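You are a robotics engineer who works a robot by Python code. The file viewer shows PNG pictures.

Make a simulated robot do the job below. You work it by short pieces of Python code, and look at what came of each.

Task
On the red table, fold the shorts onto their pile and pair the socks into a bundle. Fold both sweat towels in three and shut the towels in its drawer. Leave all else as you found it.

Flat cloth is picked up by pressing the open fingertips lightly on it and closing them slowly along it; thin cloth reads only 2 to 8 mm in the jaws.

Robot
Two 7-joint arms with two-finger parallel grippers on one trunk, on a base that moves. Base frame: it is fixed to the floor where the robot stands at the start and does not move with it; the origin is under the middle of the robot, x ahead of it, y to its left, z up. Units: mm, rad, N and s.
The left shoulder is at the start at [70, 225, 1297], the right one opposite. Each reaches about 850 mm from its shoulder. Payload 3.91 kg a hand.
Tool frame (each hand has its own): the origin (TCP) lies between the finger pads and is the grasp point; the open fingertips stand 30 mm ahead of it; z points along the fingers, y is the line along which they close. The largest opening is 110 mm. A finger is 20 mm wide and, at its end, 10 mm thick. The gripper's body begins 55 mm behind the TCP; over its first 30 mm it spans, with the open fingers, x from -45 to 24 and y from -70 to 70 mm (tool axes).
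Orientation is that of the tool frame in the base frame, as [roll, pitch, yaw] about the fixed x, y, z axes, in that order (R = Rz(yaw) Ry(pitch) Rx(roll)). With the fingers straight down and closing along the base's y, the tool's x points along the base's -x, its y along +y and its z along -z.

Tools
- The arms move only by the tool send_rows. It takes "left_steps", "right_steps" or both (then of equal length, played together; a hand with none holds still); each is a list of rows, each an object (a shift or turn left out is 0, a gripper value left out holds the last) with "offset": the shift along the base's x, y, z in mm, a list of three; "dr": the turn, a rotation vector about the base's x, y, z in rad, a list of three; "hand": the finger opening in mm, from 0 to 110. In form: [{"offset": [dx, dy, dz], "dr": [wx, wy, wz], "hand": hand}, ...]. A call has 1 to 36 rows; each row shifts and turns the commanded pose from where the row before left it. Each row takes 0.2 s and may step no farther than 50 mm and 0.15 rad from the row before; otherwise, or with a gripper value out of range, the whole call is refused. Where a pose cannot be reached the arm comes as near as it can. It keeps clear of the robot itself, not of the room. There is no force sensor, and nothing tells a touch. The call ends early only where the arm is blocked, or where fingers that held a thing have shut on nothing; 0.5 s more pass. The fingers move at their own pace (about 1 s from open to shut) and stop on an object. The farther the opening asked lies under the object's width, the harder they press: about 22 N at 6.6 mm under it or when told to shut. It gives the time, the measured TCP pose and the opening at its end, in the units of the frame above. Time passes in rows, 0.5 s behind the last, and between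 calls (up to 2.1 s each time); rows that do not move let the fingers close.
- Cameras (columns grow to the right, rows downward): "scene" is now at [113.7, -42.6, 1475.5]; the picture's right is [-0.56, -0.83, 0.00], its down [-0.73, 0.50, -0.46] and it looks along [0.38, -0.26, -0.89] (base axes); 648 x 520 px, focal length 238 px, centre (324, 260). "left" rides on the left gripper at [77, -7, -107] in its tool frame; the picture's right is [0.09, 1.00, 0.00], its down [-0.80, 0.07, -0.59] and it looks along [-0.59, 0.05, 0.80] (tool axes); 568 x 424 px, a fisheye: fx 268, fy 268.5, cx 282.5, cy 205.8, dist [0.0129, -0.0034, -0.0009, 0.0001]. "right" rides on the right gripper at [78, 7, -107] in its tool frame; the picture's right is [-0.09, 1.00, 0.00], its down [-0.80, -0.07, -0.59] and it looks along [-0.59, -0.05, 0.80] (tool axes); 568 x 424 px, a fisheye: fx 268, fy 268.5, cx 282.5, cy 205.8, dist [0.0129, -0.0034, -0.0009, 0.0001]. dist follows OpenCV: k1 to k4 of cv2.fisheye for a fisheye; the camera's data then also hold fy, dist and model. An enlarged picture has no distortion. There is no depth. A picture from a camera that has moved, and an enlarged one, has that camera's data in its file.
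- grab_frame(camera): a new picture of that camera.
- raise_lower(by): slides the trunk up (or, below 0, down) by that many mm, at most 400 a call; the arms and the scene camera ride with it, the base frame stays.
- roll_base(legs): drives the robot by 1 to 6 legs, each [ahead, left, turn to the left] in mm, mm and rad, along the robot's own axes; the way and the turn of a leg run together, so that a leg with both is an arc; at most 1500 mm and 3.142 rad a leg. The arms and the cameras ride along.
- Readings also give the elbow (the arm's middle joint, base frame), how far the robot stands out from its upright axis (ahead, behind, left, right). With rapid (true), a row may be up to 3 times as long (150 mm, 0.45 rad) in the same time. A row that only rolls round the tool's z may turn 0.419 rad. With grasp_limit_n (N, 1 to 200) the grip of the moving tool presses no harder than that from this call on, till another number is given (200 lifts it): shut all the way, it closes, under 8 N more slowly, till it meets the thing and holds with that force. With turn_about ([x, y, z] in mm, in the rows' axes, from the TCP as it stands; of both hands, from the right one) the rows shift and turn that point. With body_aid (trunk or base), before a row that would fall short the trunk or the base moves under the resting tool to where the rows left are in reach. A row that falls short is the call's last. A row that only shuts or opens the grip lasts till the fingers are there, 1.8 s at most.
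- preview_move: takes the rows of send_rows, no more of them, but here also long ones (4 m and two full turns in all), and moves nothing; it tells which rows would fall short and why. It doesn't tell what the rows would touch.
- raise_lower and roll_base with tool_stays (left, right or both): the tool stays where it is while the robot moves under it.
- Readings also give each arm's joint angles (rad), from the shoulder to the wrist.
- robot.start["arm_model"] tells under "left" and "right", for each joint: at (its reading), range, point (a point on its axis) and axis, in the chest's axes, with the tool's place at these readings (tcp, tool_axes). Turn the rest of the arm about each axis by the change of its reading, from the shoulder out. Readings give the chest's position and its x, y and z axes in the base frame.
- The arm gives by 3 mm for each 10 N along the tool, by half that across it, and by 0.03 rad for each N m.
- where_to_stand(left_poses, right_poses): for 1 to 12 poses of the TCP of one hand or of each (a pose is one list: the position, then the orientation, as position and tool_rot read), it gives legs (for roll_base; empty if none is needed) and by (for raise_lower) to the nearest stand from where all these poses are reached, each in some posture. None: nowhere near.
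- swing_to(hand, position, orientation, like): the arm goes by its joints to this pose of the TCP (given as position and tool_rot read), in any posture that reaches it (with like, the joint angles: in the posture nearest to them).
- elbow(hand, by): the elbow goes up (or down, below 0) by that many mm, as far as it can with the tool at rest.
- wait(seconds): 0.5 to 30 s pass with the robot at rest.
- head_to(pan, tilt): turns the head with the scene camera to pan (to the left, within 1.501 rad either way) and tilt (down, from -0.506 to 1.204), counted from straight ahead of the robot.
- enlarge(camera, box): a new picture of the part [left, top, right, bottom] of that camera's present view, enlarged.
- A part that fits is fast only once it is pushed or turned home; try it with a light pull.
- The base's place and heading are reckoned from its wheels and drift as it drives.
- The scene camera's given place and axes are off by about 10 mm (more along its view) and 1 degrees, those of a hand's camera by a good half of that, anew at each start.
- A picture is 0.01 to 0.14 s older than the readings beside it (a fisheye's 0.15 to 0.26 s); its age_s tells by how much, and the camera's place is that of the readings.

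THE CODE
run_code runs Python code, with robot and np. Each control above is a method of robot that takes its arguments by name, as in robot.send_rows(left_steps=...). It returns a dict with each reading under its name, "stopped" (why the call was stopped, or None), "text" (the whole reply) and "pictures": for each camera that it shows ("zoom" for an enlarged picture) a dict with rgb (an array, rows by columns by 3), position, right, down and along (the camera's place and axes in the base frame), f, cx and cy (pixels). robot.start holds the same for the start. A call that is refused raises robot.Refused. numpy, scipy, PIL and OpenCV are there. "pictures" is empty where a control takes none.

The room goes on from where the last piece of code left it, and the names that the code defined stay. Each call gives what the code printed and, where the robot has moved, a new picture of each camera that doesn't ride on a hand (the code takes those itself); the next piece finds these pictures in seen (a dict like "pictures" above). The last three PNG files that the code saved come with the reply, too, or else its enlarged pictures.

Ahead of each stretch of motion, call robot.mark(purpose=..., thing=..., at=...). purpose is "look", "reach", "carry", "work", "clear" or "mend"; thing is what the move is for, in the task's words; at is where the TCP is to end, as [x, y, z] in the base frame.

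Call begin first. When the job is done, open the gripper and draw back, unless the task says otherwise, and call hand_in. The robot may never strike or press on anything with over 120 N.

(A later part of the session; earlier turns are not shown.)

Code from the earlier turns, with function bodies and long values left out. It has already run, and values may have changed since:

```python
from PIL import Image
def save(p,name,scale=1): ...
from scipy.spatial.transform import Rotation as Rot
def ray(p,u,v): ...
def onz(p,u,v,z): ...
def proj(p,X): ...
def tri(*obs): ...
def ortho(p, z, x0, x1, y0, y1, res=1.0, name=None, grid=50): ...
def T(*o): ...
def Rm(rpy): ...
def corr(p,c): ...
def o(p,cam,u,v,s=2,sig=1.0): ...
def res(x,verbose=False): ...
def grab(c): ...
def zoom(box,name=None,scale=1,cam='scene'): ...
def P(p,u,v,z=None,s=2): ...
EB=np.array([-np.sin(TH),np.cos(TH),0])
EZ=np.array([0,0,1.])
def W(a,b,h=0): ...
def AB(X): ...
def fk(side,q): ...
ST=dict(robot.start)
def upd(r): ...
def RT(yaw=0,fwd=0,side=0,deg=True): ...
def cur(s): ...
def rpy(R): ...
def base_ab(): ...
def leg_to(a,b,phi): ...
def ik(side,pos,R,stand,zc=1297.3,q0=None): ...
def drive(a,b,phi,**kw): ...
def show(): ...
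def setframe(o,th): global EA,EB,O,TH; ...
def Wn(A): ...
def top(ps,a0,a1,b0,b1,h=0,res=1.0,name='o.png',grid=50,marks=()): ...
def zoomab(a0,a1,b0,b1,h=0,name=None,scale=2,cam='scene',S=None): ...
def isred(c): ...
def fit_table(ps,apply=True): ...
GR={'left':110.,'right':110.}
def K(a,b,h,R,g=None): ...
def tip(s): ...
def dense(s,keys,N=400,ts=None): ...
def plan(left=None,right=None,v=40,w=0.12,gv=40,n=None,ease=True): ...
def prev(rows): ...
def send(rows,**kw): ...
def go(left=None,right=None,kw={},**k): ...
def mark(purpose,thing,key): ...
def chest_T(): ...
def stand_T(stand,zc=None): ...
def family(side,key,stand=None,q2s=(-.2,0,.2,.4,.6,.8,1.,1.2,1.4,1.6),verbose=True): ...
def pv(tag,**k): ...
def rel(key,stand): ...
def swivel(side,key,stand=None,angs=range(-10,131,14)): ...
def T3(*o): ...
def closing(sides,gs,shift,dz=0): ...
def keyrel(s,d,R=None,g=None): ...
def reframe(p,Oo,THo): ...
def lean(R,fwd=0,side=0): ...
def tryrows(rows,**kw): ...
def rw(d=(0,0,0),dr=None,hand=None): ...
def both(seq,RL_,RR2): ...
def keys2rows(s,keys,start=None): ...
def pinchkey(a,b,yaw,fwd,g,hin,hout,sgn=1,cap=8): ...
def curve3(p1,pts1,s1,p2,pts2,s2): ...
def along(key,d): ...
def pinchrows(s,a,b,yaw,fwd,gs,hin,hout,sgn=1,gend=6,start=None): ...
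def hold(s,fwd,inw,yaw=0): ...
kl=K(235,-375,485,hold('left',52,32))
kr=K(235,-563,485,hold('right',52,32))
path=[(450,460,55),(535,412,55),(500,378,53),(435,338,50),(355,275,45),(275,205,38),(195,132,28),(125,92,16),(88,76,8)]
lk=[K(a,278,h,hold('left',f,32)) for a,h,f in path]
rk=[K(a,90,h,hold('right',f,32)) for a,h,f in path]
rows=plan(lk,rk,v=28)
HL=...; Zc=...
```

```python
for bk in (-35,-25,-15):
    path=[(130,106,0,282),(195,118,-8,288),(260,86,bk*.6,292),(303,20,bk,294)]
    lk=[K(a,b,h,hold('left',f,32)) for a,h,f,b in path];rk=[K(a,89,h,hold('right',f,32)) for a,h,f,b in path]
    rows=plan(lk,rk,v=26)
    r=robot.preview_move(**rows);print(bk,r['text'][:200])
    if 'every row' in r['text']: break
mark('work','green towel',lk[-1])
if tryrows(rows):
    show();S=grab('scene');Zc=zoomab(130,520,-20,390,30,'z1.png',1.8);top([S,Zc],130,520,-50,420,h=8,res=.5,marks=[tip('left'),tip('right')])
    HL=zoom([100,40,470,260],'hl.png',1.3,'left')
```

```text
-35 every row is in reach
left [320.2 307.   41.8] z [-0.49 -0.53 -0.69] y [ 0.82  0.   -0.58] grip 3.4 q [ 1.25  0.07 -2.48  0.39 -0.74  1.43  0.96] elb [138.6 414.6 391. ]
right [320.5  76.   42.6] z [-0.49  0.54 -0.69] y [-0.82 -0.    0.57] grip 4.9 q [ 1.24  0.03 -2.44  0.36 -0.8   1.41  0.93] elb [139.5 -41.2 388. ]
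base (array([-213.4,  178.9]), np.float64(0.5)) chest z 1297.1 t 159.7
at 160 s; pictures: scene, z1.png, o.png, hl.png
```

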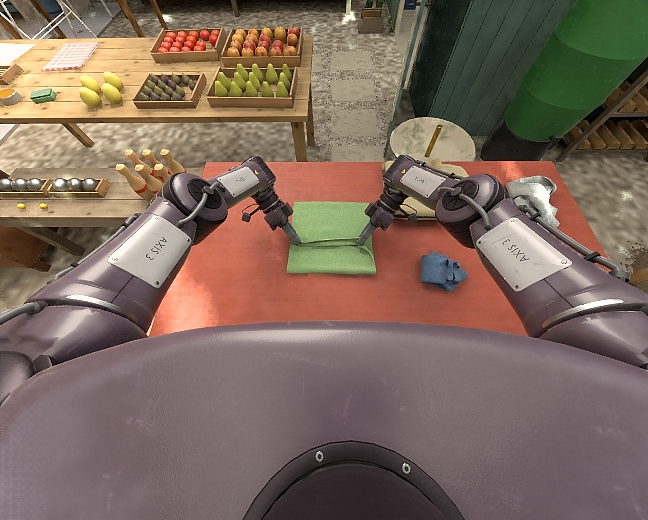

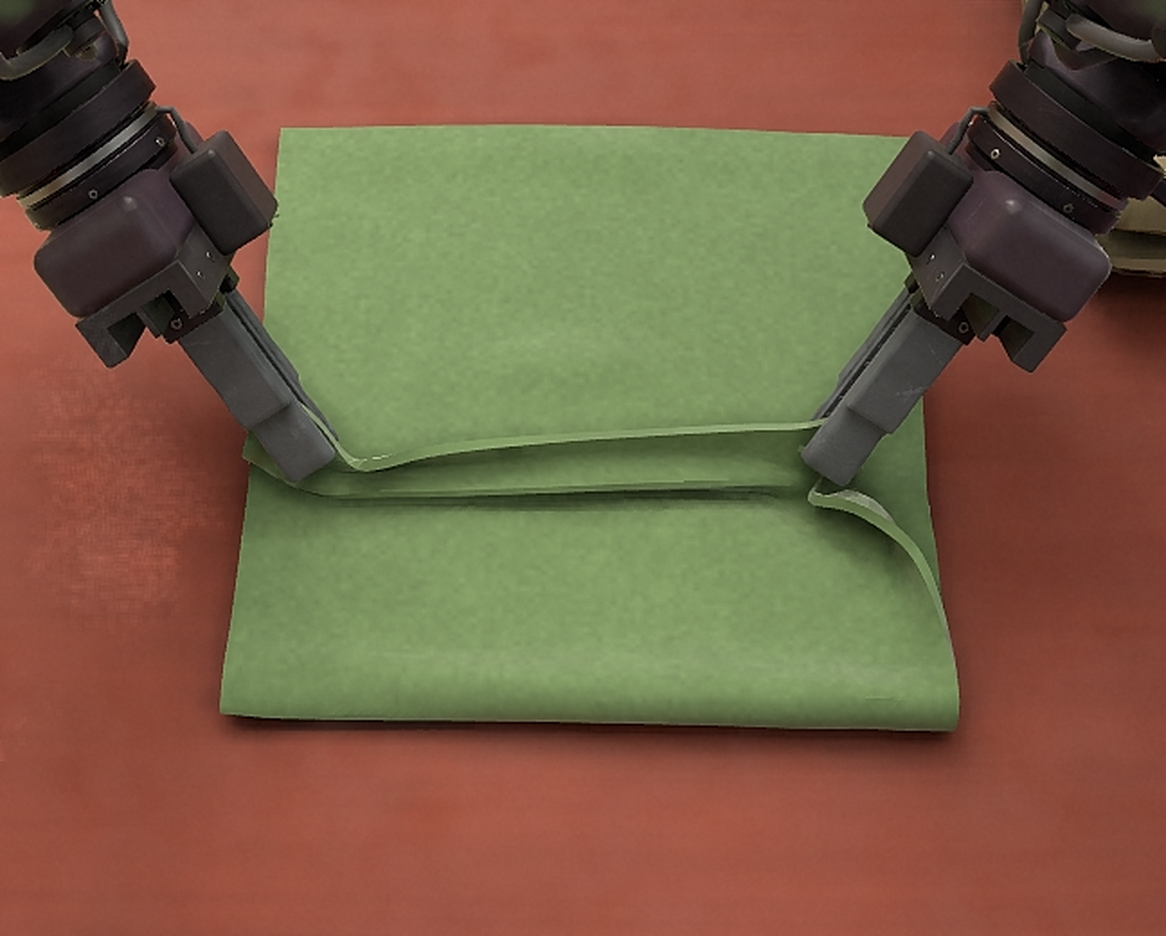

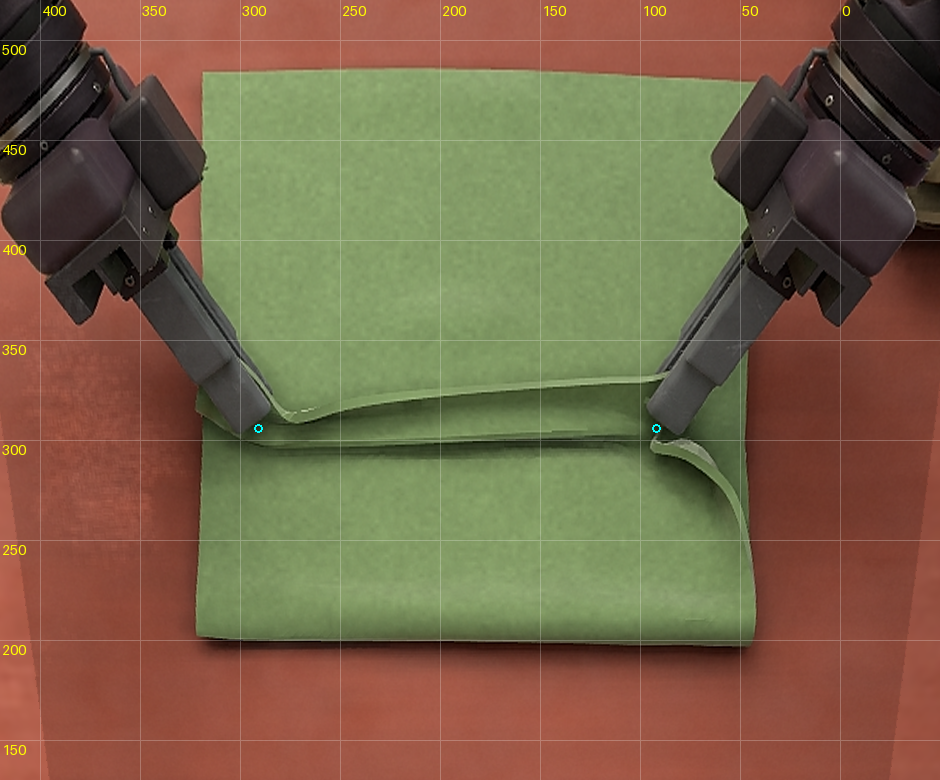

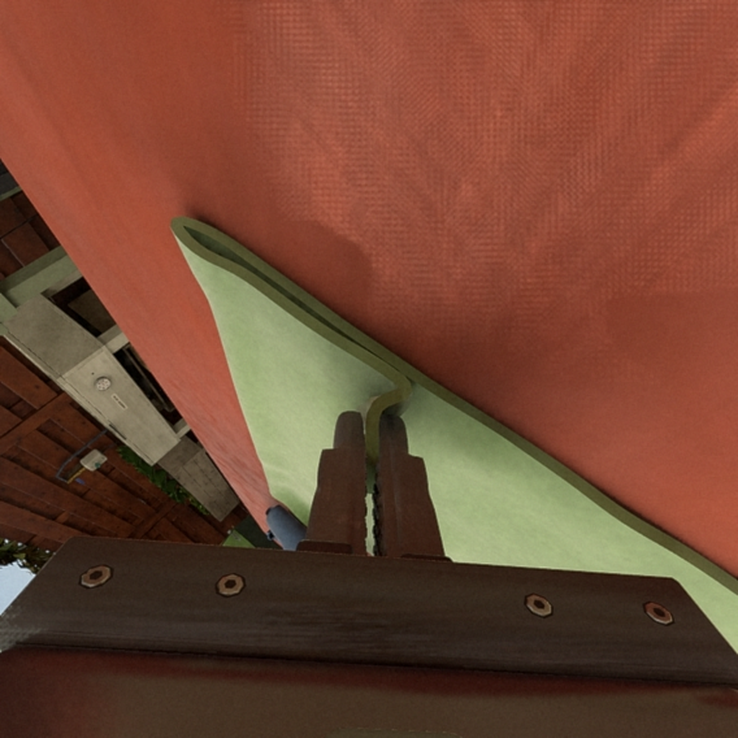

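```python
def onb(p,u,v,bb,s):
    o_,d_=ray(p,u/s,v/s);return AB(o_+d_*((bb-AB(o_)[1])/(d_@EB)))
print([onb(HL,u,v,321,1.3).tolist() for u,v in[(174,222),(200,258),(300,320),(385,372),(406,385),(400,396),(738,585)]])
print([onb(HL,u,v,bb,1.3).tolist() for u,v,bb in[(375,405,310),(371,455,305)]])
print(T3((HL,406,385,1.3),(Zc,245,458,1.8)),tip('left'),tip('right'))
HL2=zoom([230,150,350,240],'hl.png',1.6,'left');HR2=zoom([150,90,430,250],'hr.png',1.8,'right');Zd=zoomab(270,350,240,340,30,'z1.png',1.3)
```

```text
[[204.4, 321.0, 12.0], [224.6, 321.0, 18.2], [269.4, 321.0, 15.5], [304.1, 321.0, 13.1], [312.3, 321.0, 12.6], [313.3, 321.0, 17.3], [422.9, 321.0, 4.3]]
[[305.8, 310.0, 18.8], [315.4, 305.0, 32.7]]
(array([312.1, 320.5,  12.3]), [0.0, 0.0]) [305.6 291.   21.1] [305.9  92.   21.9]
at 160 s; pictures: hl.png, hr.png, z1.png
```

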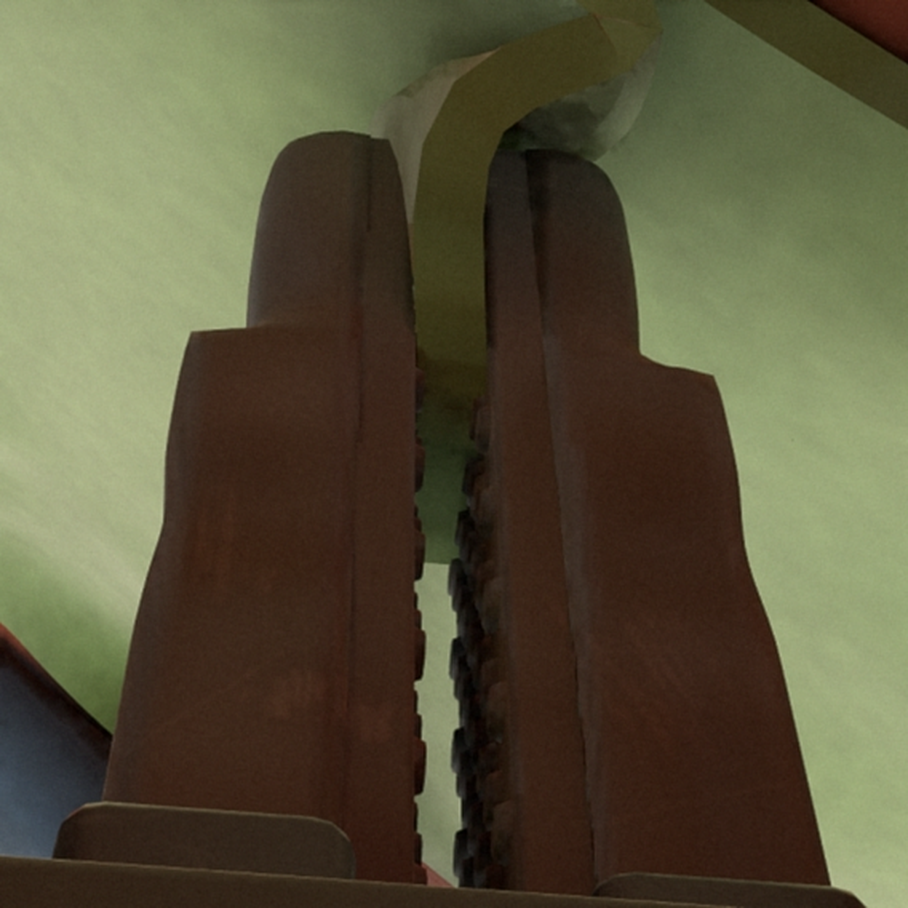

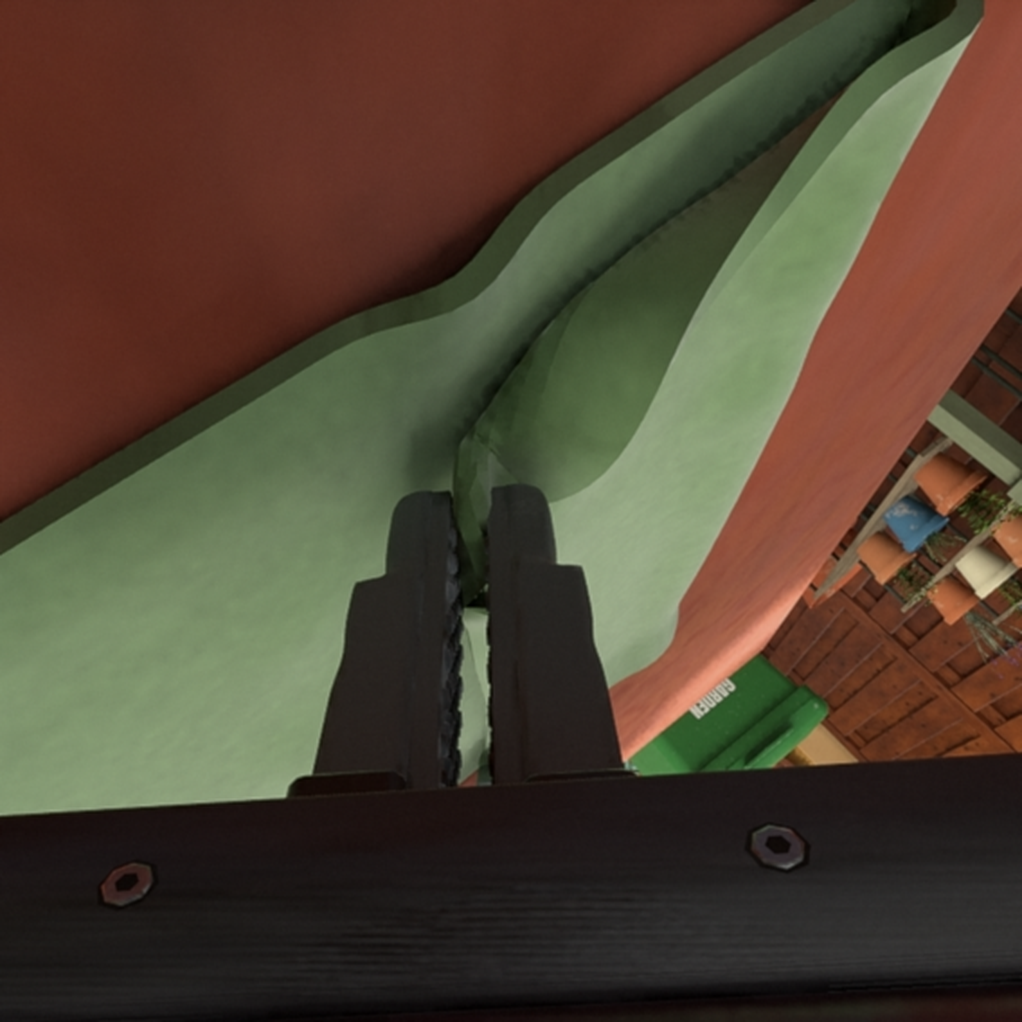

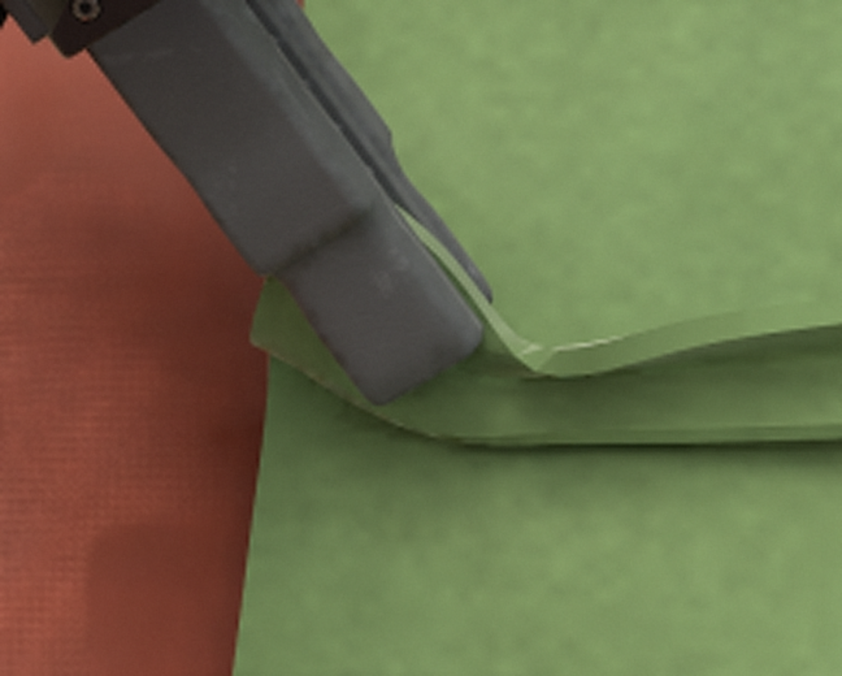

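```python
path=[(255,80,-20),(200,102,-8),(166,96,-5),(205,82,-15),(255,56,-28),(297,19,-35)]
lk=[K(a,293,h,hold('left',f,32)) for a,h,f in path];rk=[K(a,90,h,hold('right',f,32)) for a,h,f in path]
mark('work','green towel',lk[-1])
if tryrows(plan(lk,rk,v=24)):
    print(tip('left'),tip('right'));S=grab('scene');Zc=zoomab(130,520,-20,390,30,None);top([S,Zc],130,520,-50,420,h=8,res=.5,marks=[tip('left'),tip('right')])
    HL=zoom([100,40,470,260],'hl.png',1.3,'left')
```

```text
[296.9 292.8  19.3] [296.2  91.1  18.9]
at 163 s; pictures: scene, o.png, hl.png
```

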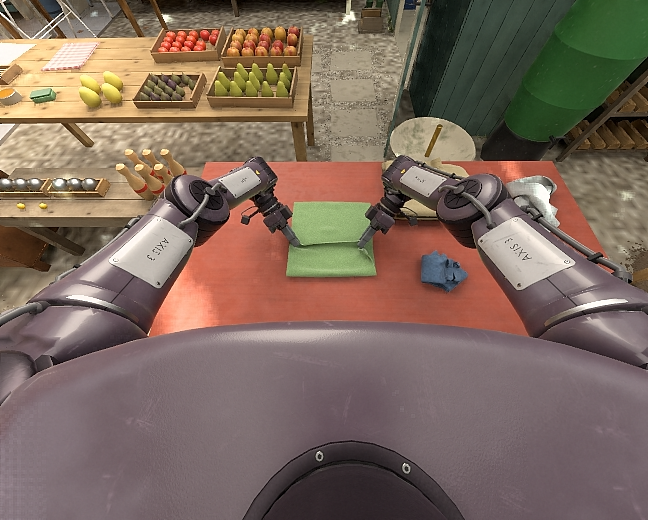

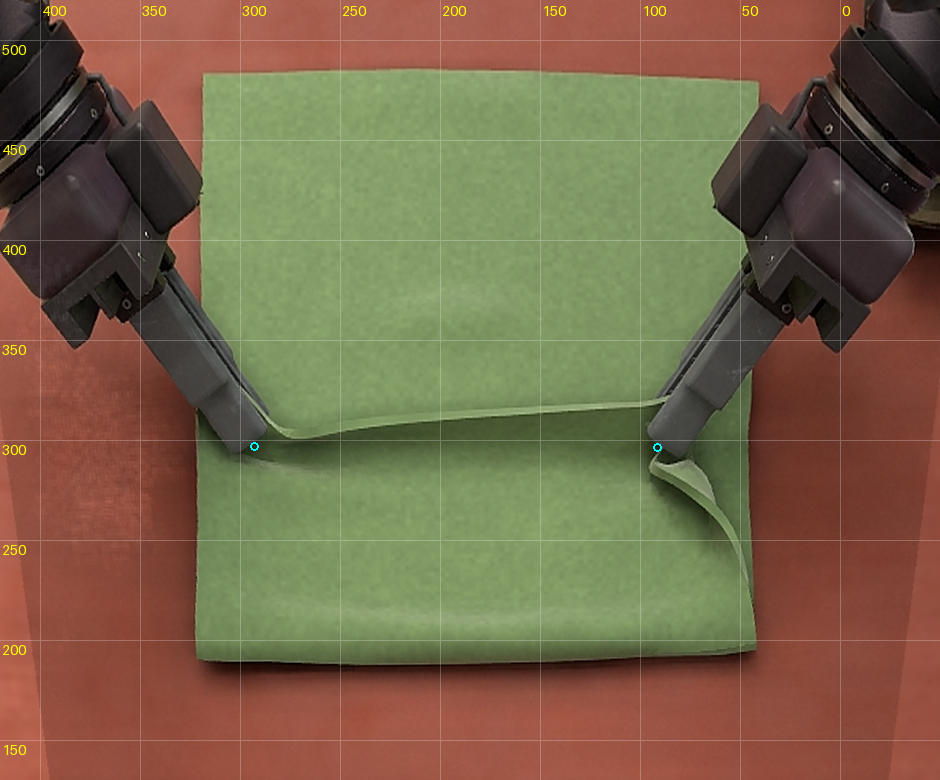

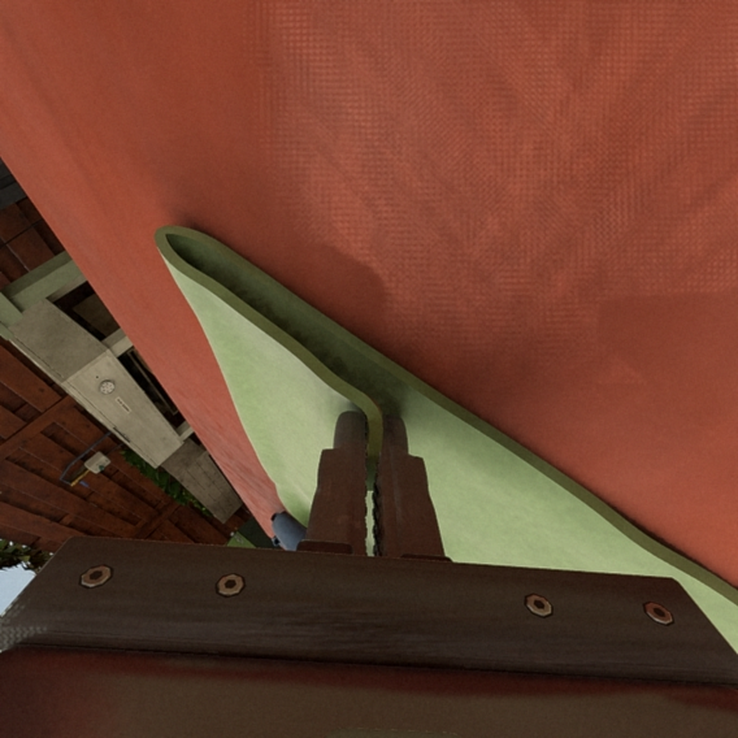

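```python
lk=[K(322,312,30,hold('left',-26,32)),K(350,325,70,hold('left',-10,25)),K(400,305,95,hold('left',0,12),44)]
rk=[K(318,58,28,hold('right',-26,32)),K(345,38,70,hold('right',-10,25)),K(400,58,95,hold('right',0,12),44)]
GR['left']=GR['right']=22.
rows=plan(lk,rk,v=24)
rows={k:[rw((3,0,4),hand=22),rw(),rw()]+v for k,v in rows.items()}
mark('clear','green towel',lk[-1])
if tryrows(rows):
    drive(-155,180,0)
    S=grab('scene');Za=zoomab(120,740,350,740);Zb=zoomab(120,740,-500,0);fit_table([S,Za,Zb]);print(tip('left'),tip('right'))
    Zc=zoomab(130,520,-20,390,30,'z1.png',1.5);top([S,Zc],130,520,-50,420,h=8,res=.5)
    HR=zoom([40,0,530,300],'hr.png',1.3,'right')
```

```text
drive None (array([-148.2,  180.9]), np.float64(0.0))
table shift [9.879e-01 7.647e-01 6.000e-04] [(63, 52, -0.1), (78, 78, 0.0)]
[460.9 302.5  96.2] [458.5  48.4  95.6]
at 168 s; pictures: scene, z1.png, o.png, hr.png
```

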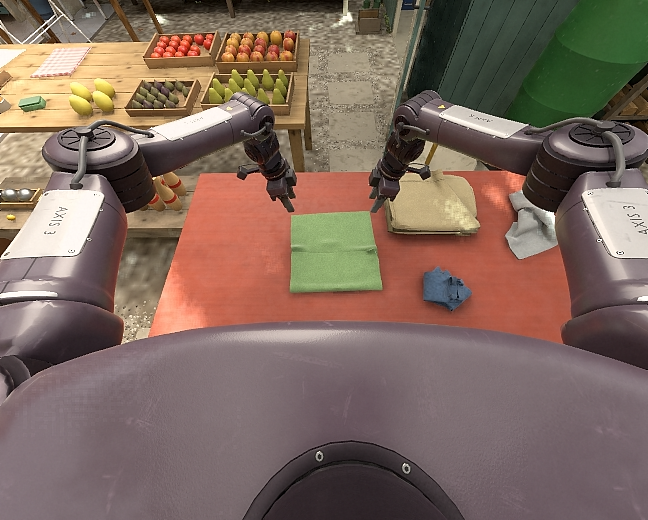

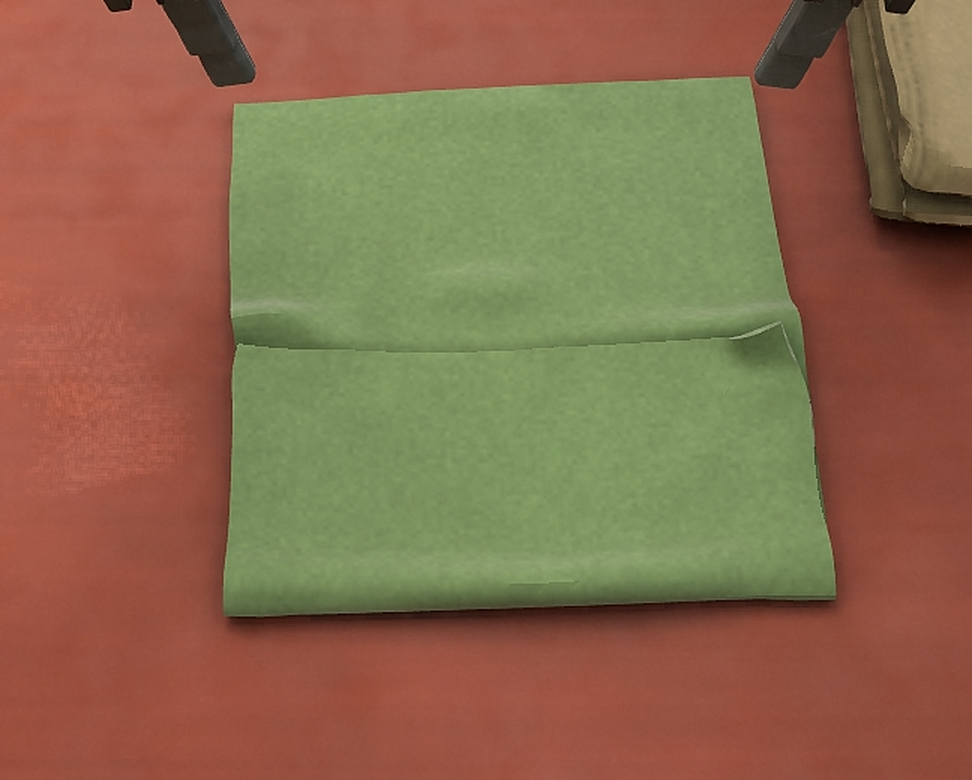

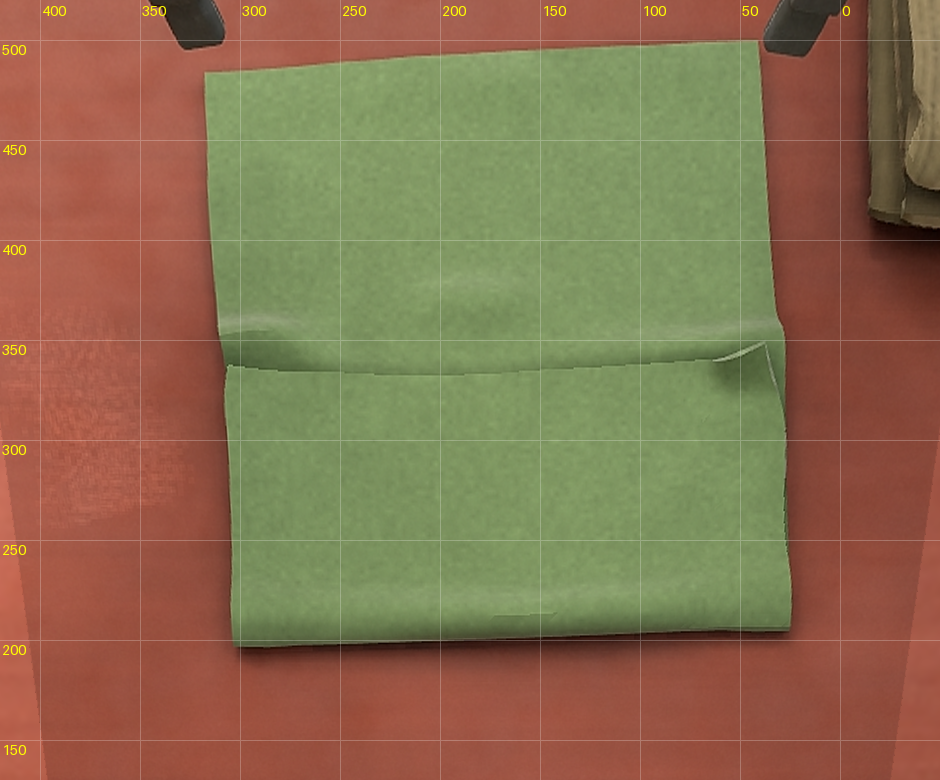

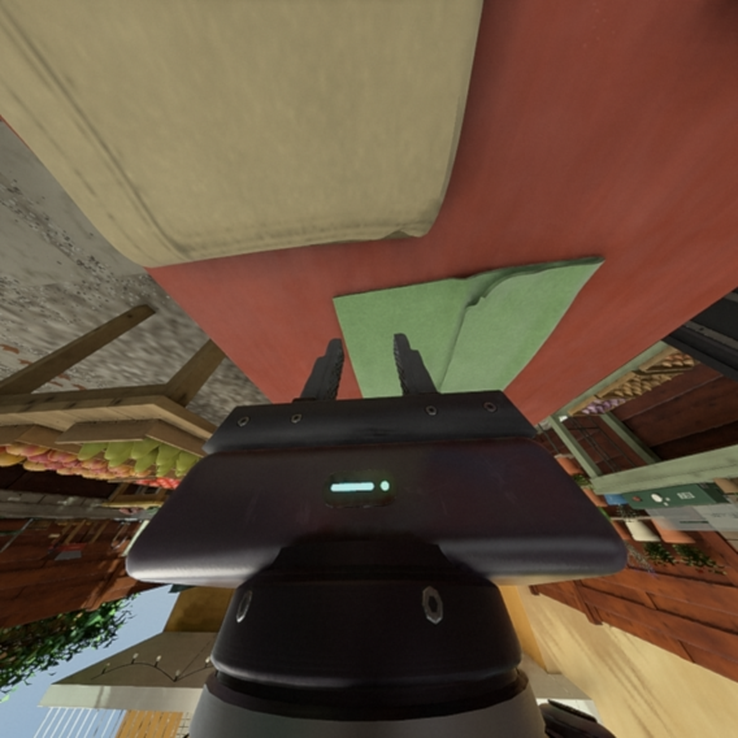

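```python
pL=dict(a=447,b=288,yaw=-87,fwd=10,hin=2.8,hout=-1.0,sgn=1);pR=dict(a=460,b=67,yaw=93,fwd=10,hin=2.8,hout=-1.0,sgn=-1)
def pk(p,g): return pinchkey(p['a'],p['b'],p['yaw'],p['fwd'],g,p['hin'],p['hout'],p['sgn'])
def up(k,h,g=None): return (k[0]+h*EZ,k[1],g)
def prow(s,p,gs,start): return pinchrows(s,p['a'],p['b'],p['yaw'],p['fwd'],gs,p['hin'],p['hout'],p['sgn'],start=start)
kl,kr=pk(pL,44),pk(pR,44)
mark('reach','green towel',kl)
if tryrows(plan([up(kl,25)],[up(kr,25)],v=35)):
    HL=zoom([170,70,400,240],'hl.png',1.2,'left');HR=zoom([170,70,400,240],'hr.png',1.2,'right')
    top([HL],430,520,250,340,h=5,res=.2,name='o.png',grid=10);top([HR],440,530,20,110,h=5,res=.2,name='o2.png',grid=10)
    a=Image.open('o.png');b=Image.open('o2.png');c=Image.new('RGB',(a.width*2+10,a.height));c.paste(a,(0,0));c.paste(b,(a.width+10,0));c.save('o3.png');print(tip('left'),tip('right'))
    import os
    for f in('o.png','o2.png','hl.png','hr.png'): os.remove(f)
```

```text
[471.7 288.7  27.5] [481.9  68.8  28.7]
at 170 s; pictures: scene, o3.png
```

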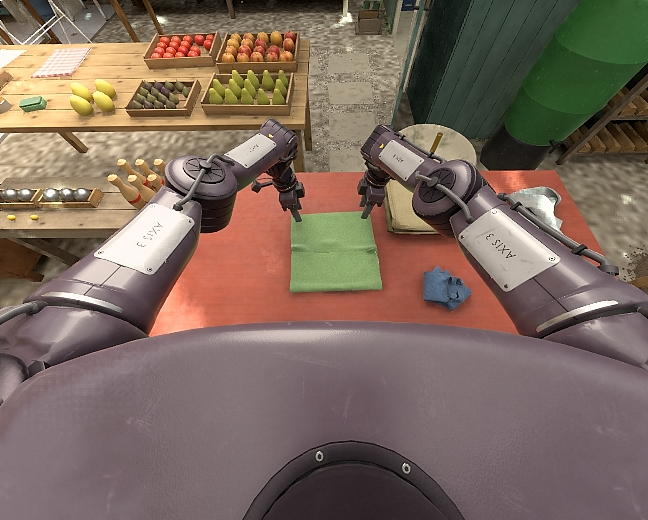

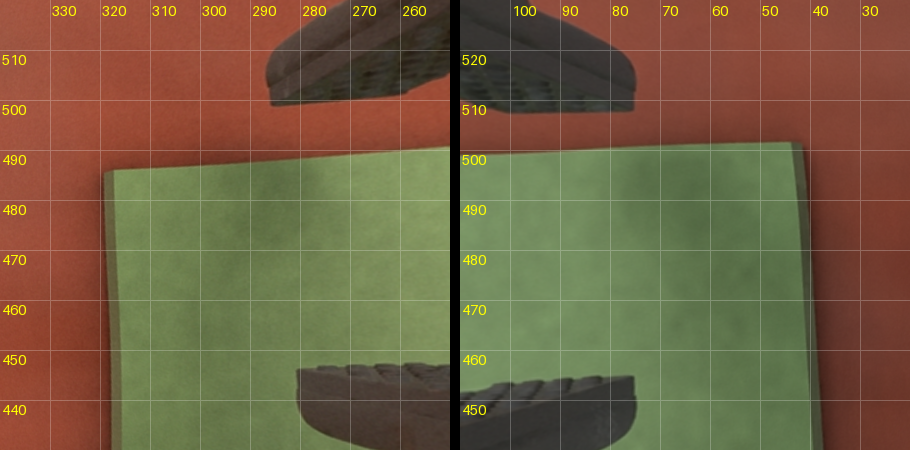

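```python
gs=[38,32,26,20,14,0]
rl,cl=prow('left',pL,gs,kl[:2]);rr,cr=prow('right',pR,gs,kr[:2])
d=plan([kl],[kr],n=3)
mark('work','green towel',cl)
tryrows({'left_steps':d['left_steps']+rl+[rw()],'right_steps':d['right_steps']+rr+[rw()]});print(tip('left'),tip('right'),ST['left_grip_width'],ST['right_grip_width'])
def pair(name='h.png',box=[170,70,400,240],scale=1.1):
    a=zoom(box,None,1,'left');b=zoom(box,None,1,'right');save(np.hstack([a['rgb'],b['rgb']]),name,scale);return a,b
HL,HR=pair();Zc=zoomab(180,520,-10,350,30,'z1.png',1.5)
```

```text
NOT RUN: right hand would fall short: row 3 (row 3: joint 3 at its end (1 is at the shoulder); short by 7.0 mm and 0.0 rad; another posture of the arm reaches the last pose; with body_aid the robot looks for a place from which the rows are in reach)
[471.7 288.7  27.5] [481.9  68.8  28.7] 43.7 43.7
at 170 s; pictures: scene, h.png, z1.png
```

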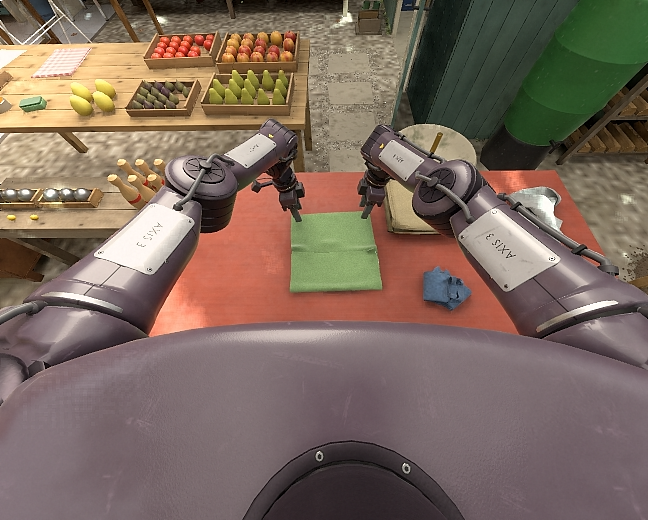

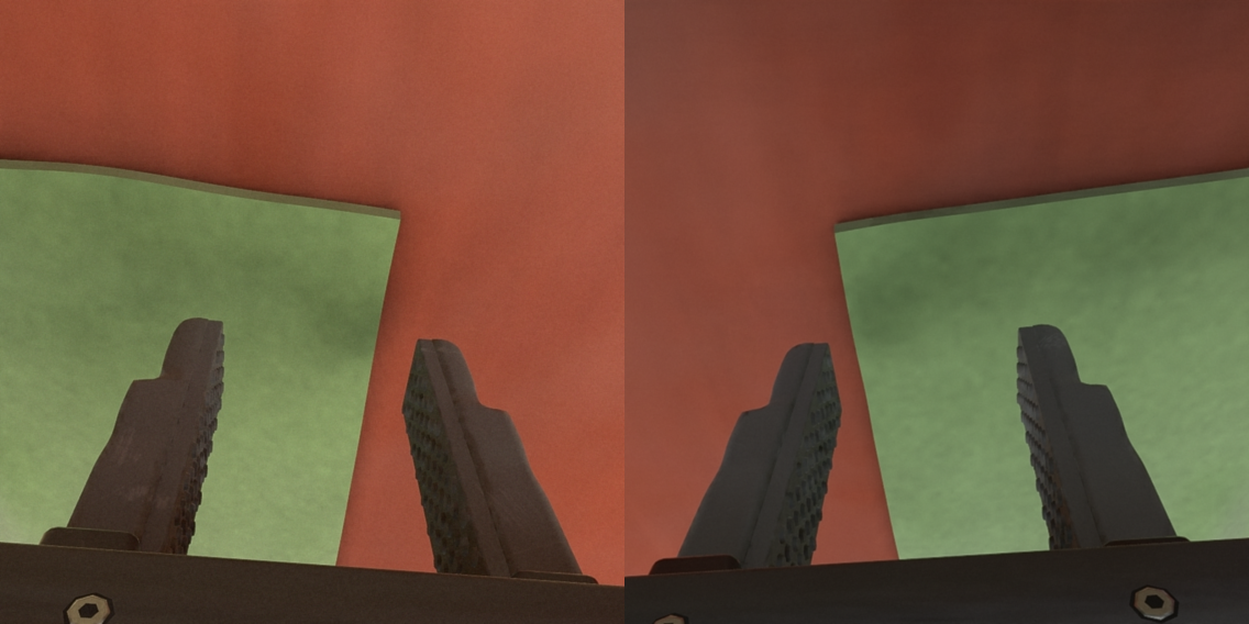

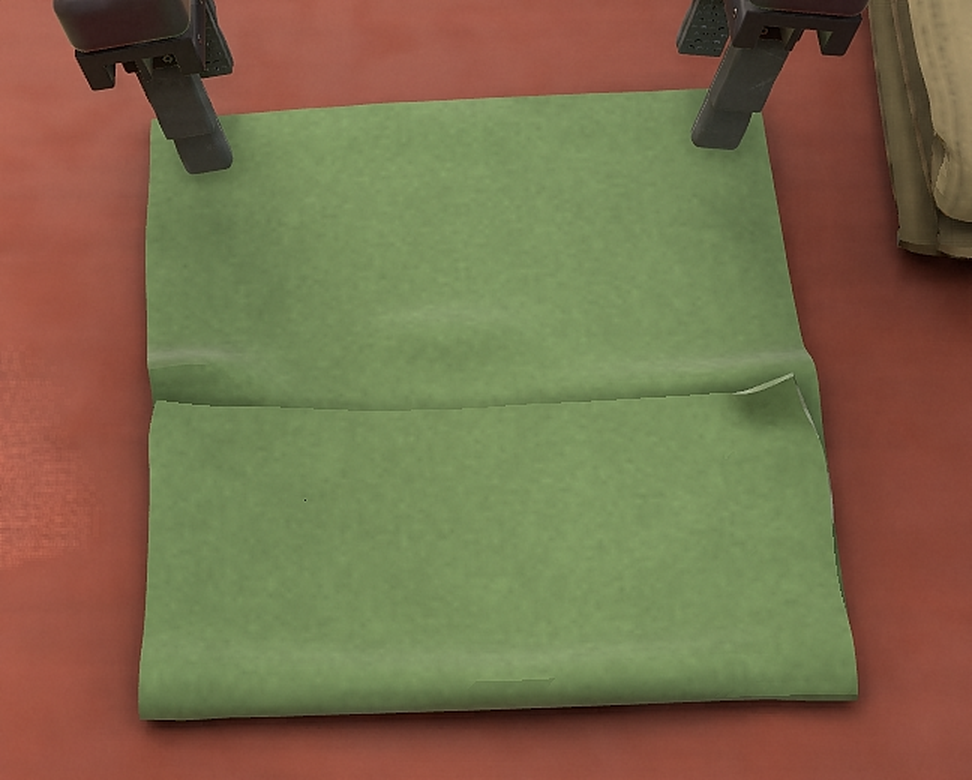

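```python
mark('reach','green towel',kl)
r=upd(robot.raise_lower(by=-70,tool_stays='both'));print(r['stopped'],tip('left'),tip('right'))
d=plan([kl],[kr],n=3)
mark('work','green towel',cl)
tryrows({'left_steps':d['left_steps']+rl+[rw()],'right_steps':d['right_steps']+rr+[rw()]});print(tip('left'),tip('right'),ST['left_grip_width'],ST['right_grip_width'])
HL,HR=pair();Zc=zoomab(180,520,-10,350,30,'z1.png',1.5)
```

```text
None [470.1 289.   28.9] [482.3  68.3  30.3]
[451.5 288.2   6.5] [464.3  66.9   6.3] 8.0 8.4
at 176 s; pictures: scene, h.png, z1.png
```

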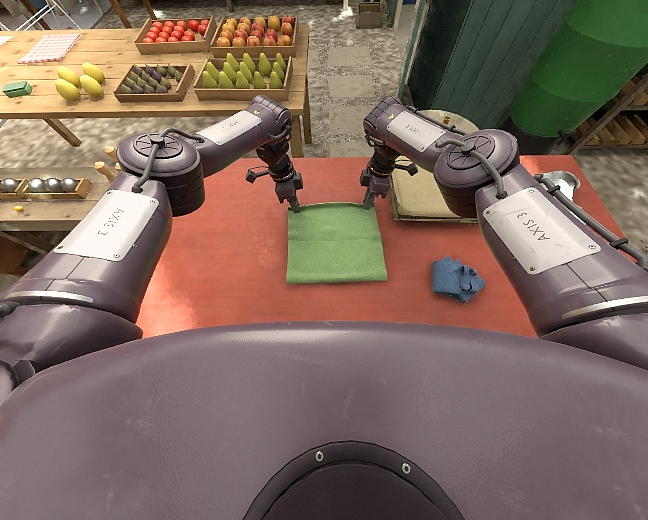

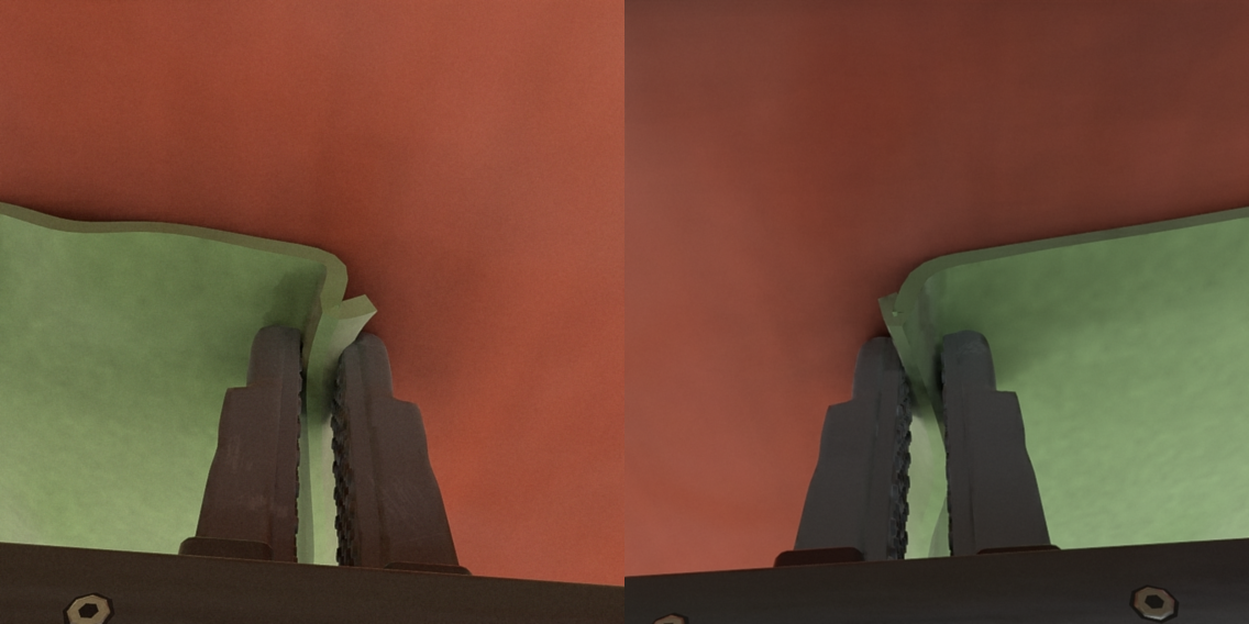

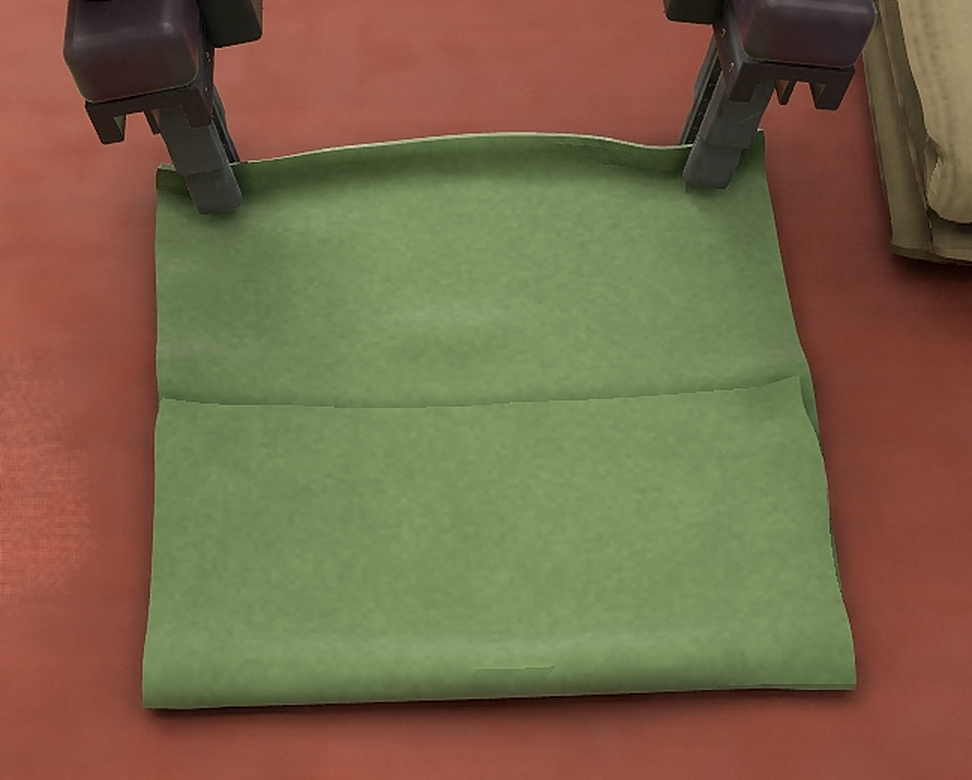

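```python
def foldkeys(s,Fa,Fb,yaw,path,inw=10):
    u=np.array([np.cos(np.radians(yaw)),np.sin(np.radians(yaw))]);sg=1 if s=='left' else -1;ks=[]
    for d,h,f in path:
        R=Rot.from_euler('z',np.radians(yaw)).as_matrix()@hold(s,f,inw)
        ks.append(K(Fa+d*u[0],Fb+d*u[1],h,R))
    return ks
path=[(88,52,0),(32,90,16),(-35,82,32),(-78,52,44),(-96,30,50)]
lk=foldkeys('left',346,282.5,3,path);rk=foldkeys('right',355,61,3,path)
mark('work','green towel',lk[-1])
if tryrows(plan(lk,rk,v=24)):
    print(tip('left'),tip('right'));HL,HR=pair(box=[100,40,470,260]);S=grab('scene');Zc=zoomab(150,420,-10,350,30,None);top([S,Zc],130,420,-30,380,h=12,res=.45,marks=[tip('left'),tip('right')])
```

```text
[247.7 277.3  26.9] [257.2  56.4  25.4]
at 180 s; pictures: scene, h.png, o.png
```

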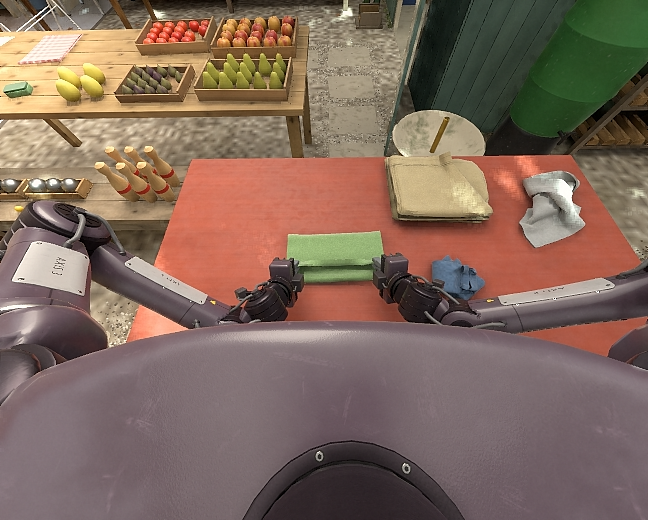

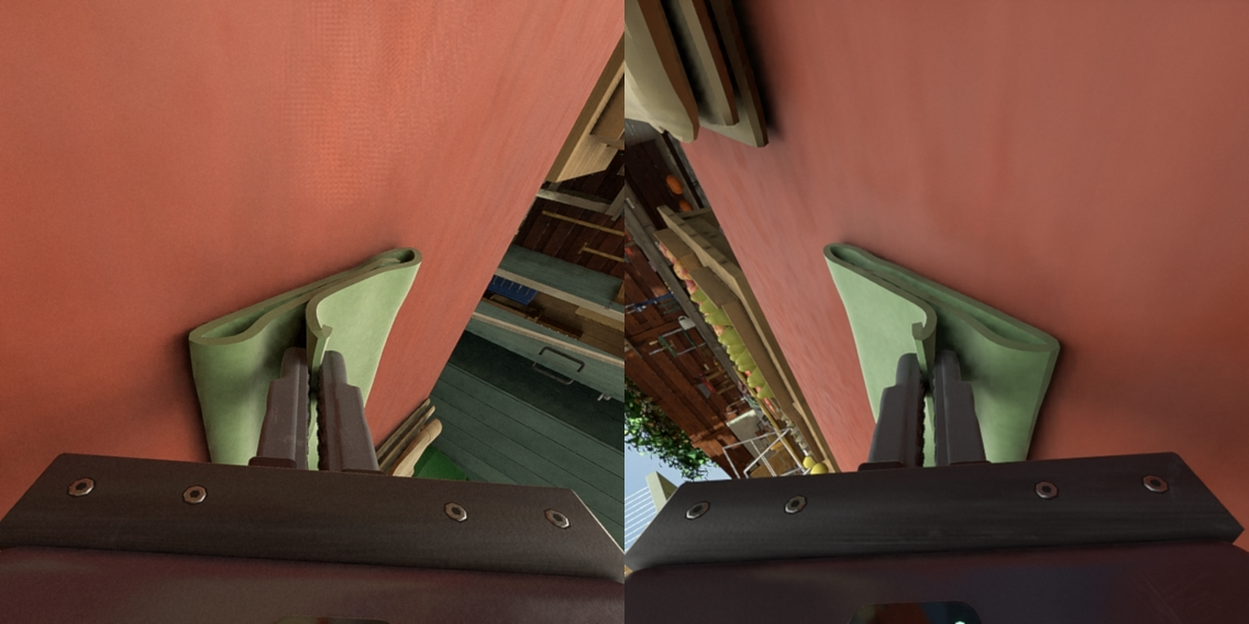

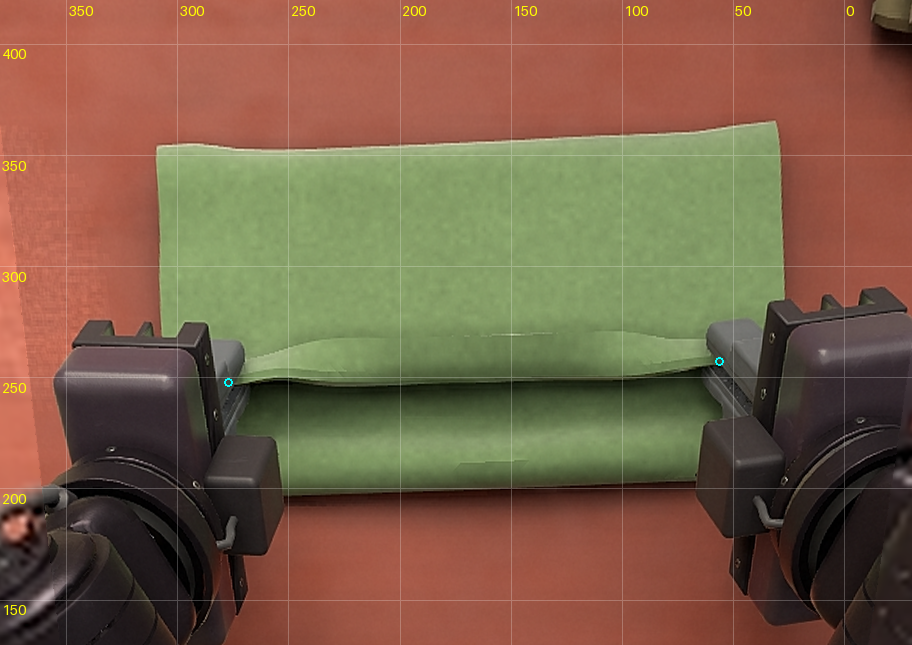

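```python
path=[(-106,29,50)]
tryrows(plan(foldkeys('left',346,282.5,3,path),foldkeys('right',355,61,3,path),n=1))
path=[(-128,42,48),(-150,75,36),(-140,110,15)]
lk=foldkeys('left',346,290,3,path);rk=foldkeys('right',355,54,3,path)
GR['left']=GR['right']=26.
rows=plan(lk,rk,v=24);rows={k:[rw((3,0,6),hand=26),rw(),rw()]+v for k,v in rows.items()}
mark('clear','green towel',lk[-1])
if tryrows(rows):
    print(tip('left'),tip('right'));HL,HR=pair(box=[100,20,470,260]);S=grab('scene');Zc=zoomab(150,420,-10,350,30,None);top([S,Zc],130,420,-30,380,h=14,res=.45)
```

```text
NOT RUN: left hand would fall short: row 7 (row 7: joint 4 at its end (1 is at the shoulder); short by 15.0 mm and 0.105 rad; another posture of the arm reaches the last pose; with body_aid the robot looks for a place from which the rows are in reach)
at 181 s; pictures: scene
```

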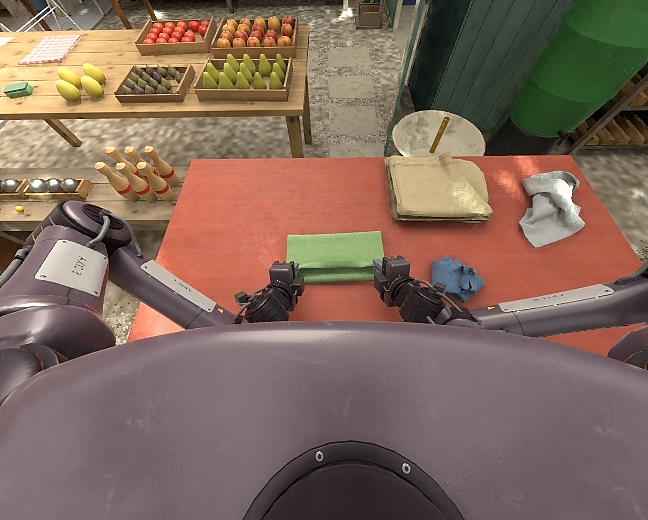

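```python
path=[(-128,42,42),(-135,72,24),(-100,100,8)]
lk=foldkeys('left',346,290,3,path);rk=foldkeys('right',355,54,3,path)
rows=plan(lk,rk,v=24);rows={k:[rw((3,0,6),hand=26),rw(),rw()]+v for k,v in rows.items()}
mark('clear','green towel',lk[-1])
if tryrows(rows):
    show();print(tip('left'),tip('right'));HL,HR=pair(box=[100,20,470,260]);S=grab('scene');Zc=zoomab(150,420,-10,350,30,None);top([S,Zc],130,420,-30,380,h=14,res=.45)
```

```text
left [244.5 290.3 136.1] z [ 0.14 -0.17 -0.98] y [0.99 0.05 0.14] grip 25.5 q [ 1.27  0.82 -1.36  2.16 -1.46 -0.27  1.32] elb [129.6 609.6 370. ]
right [253.9  44.4 135.5] z [ 0.13  0.17 -0.98] y [-0.99 -0.06 -0.14] grip 25.5 q [ 1.51  0.89 -1.63  2.14 -1.3  -0.16  1.15] elb [ 118.8 -268.2  417. ]
base (array([-149.3,  180.2]), np.float64(0.0)) chest z 1227.0 t 184.7
[248.8 285.3 106.8] [257.6  49.5 106.2]
at 185 s; pictures: scene, h.png, o.png
```

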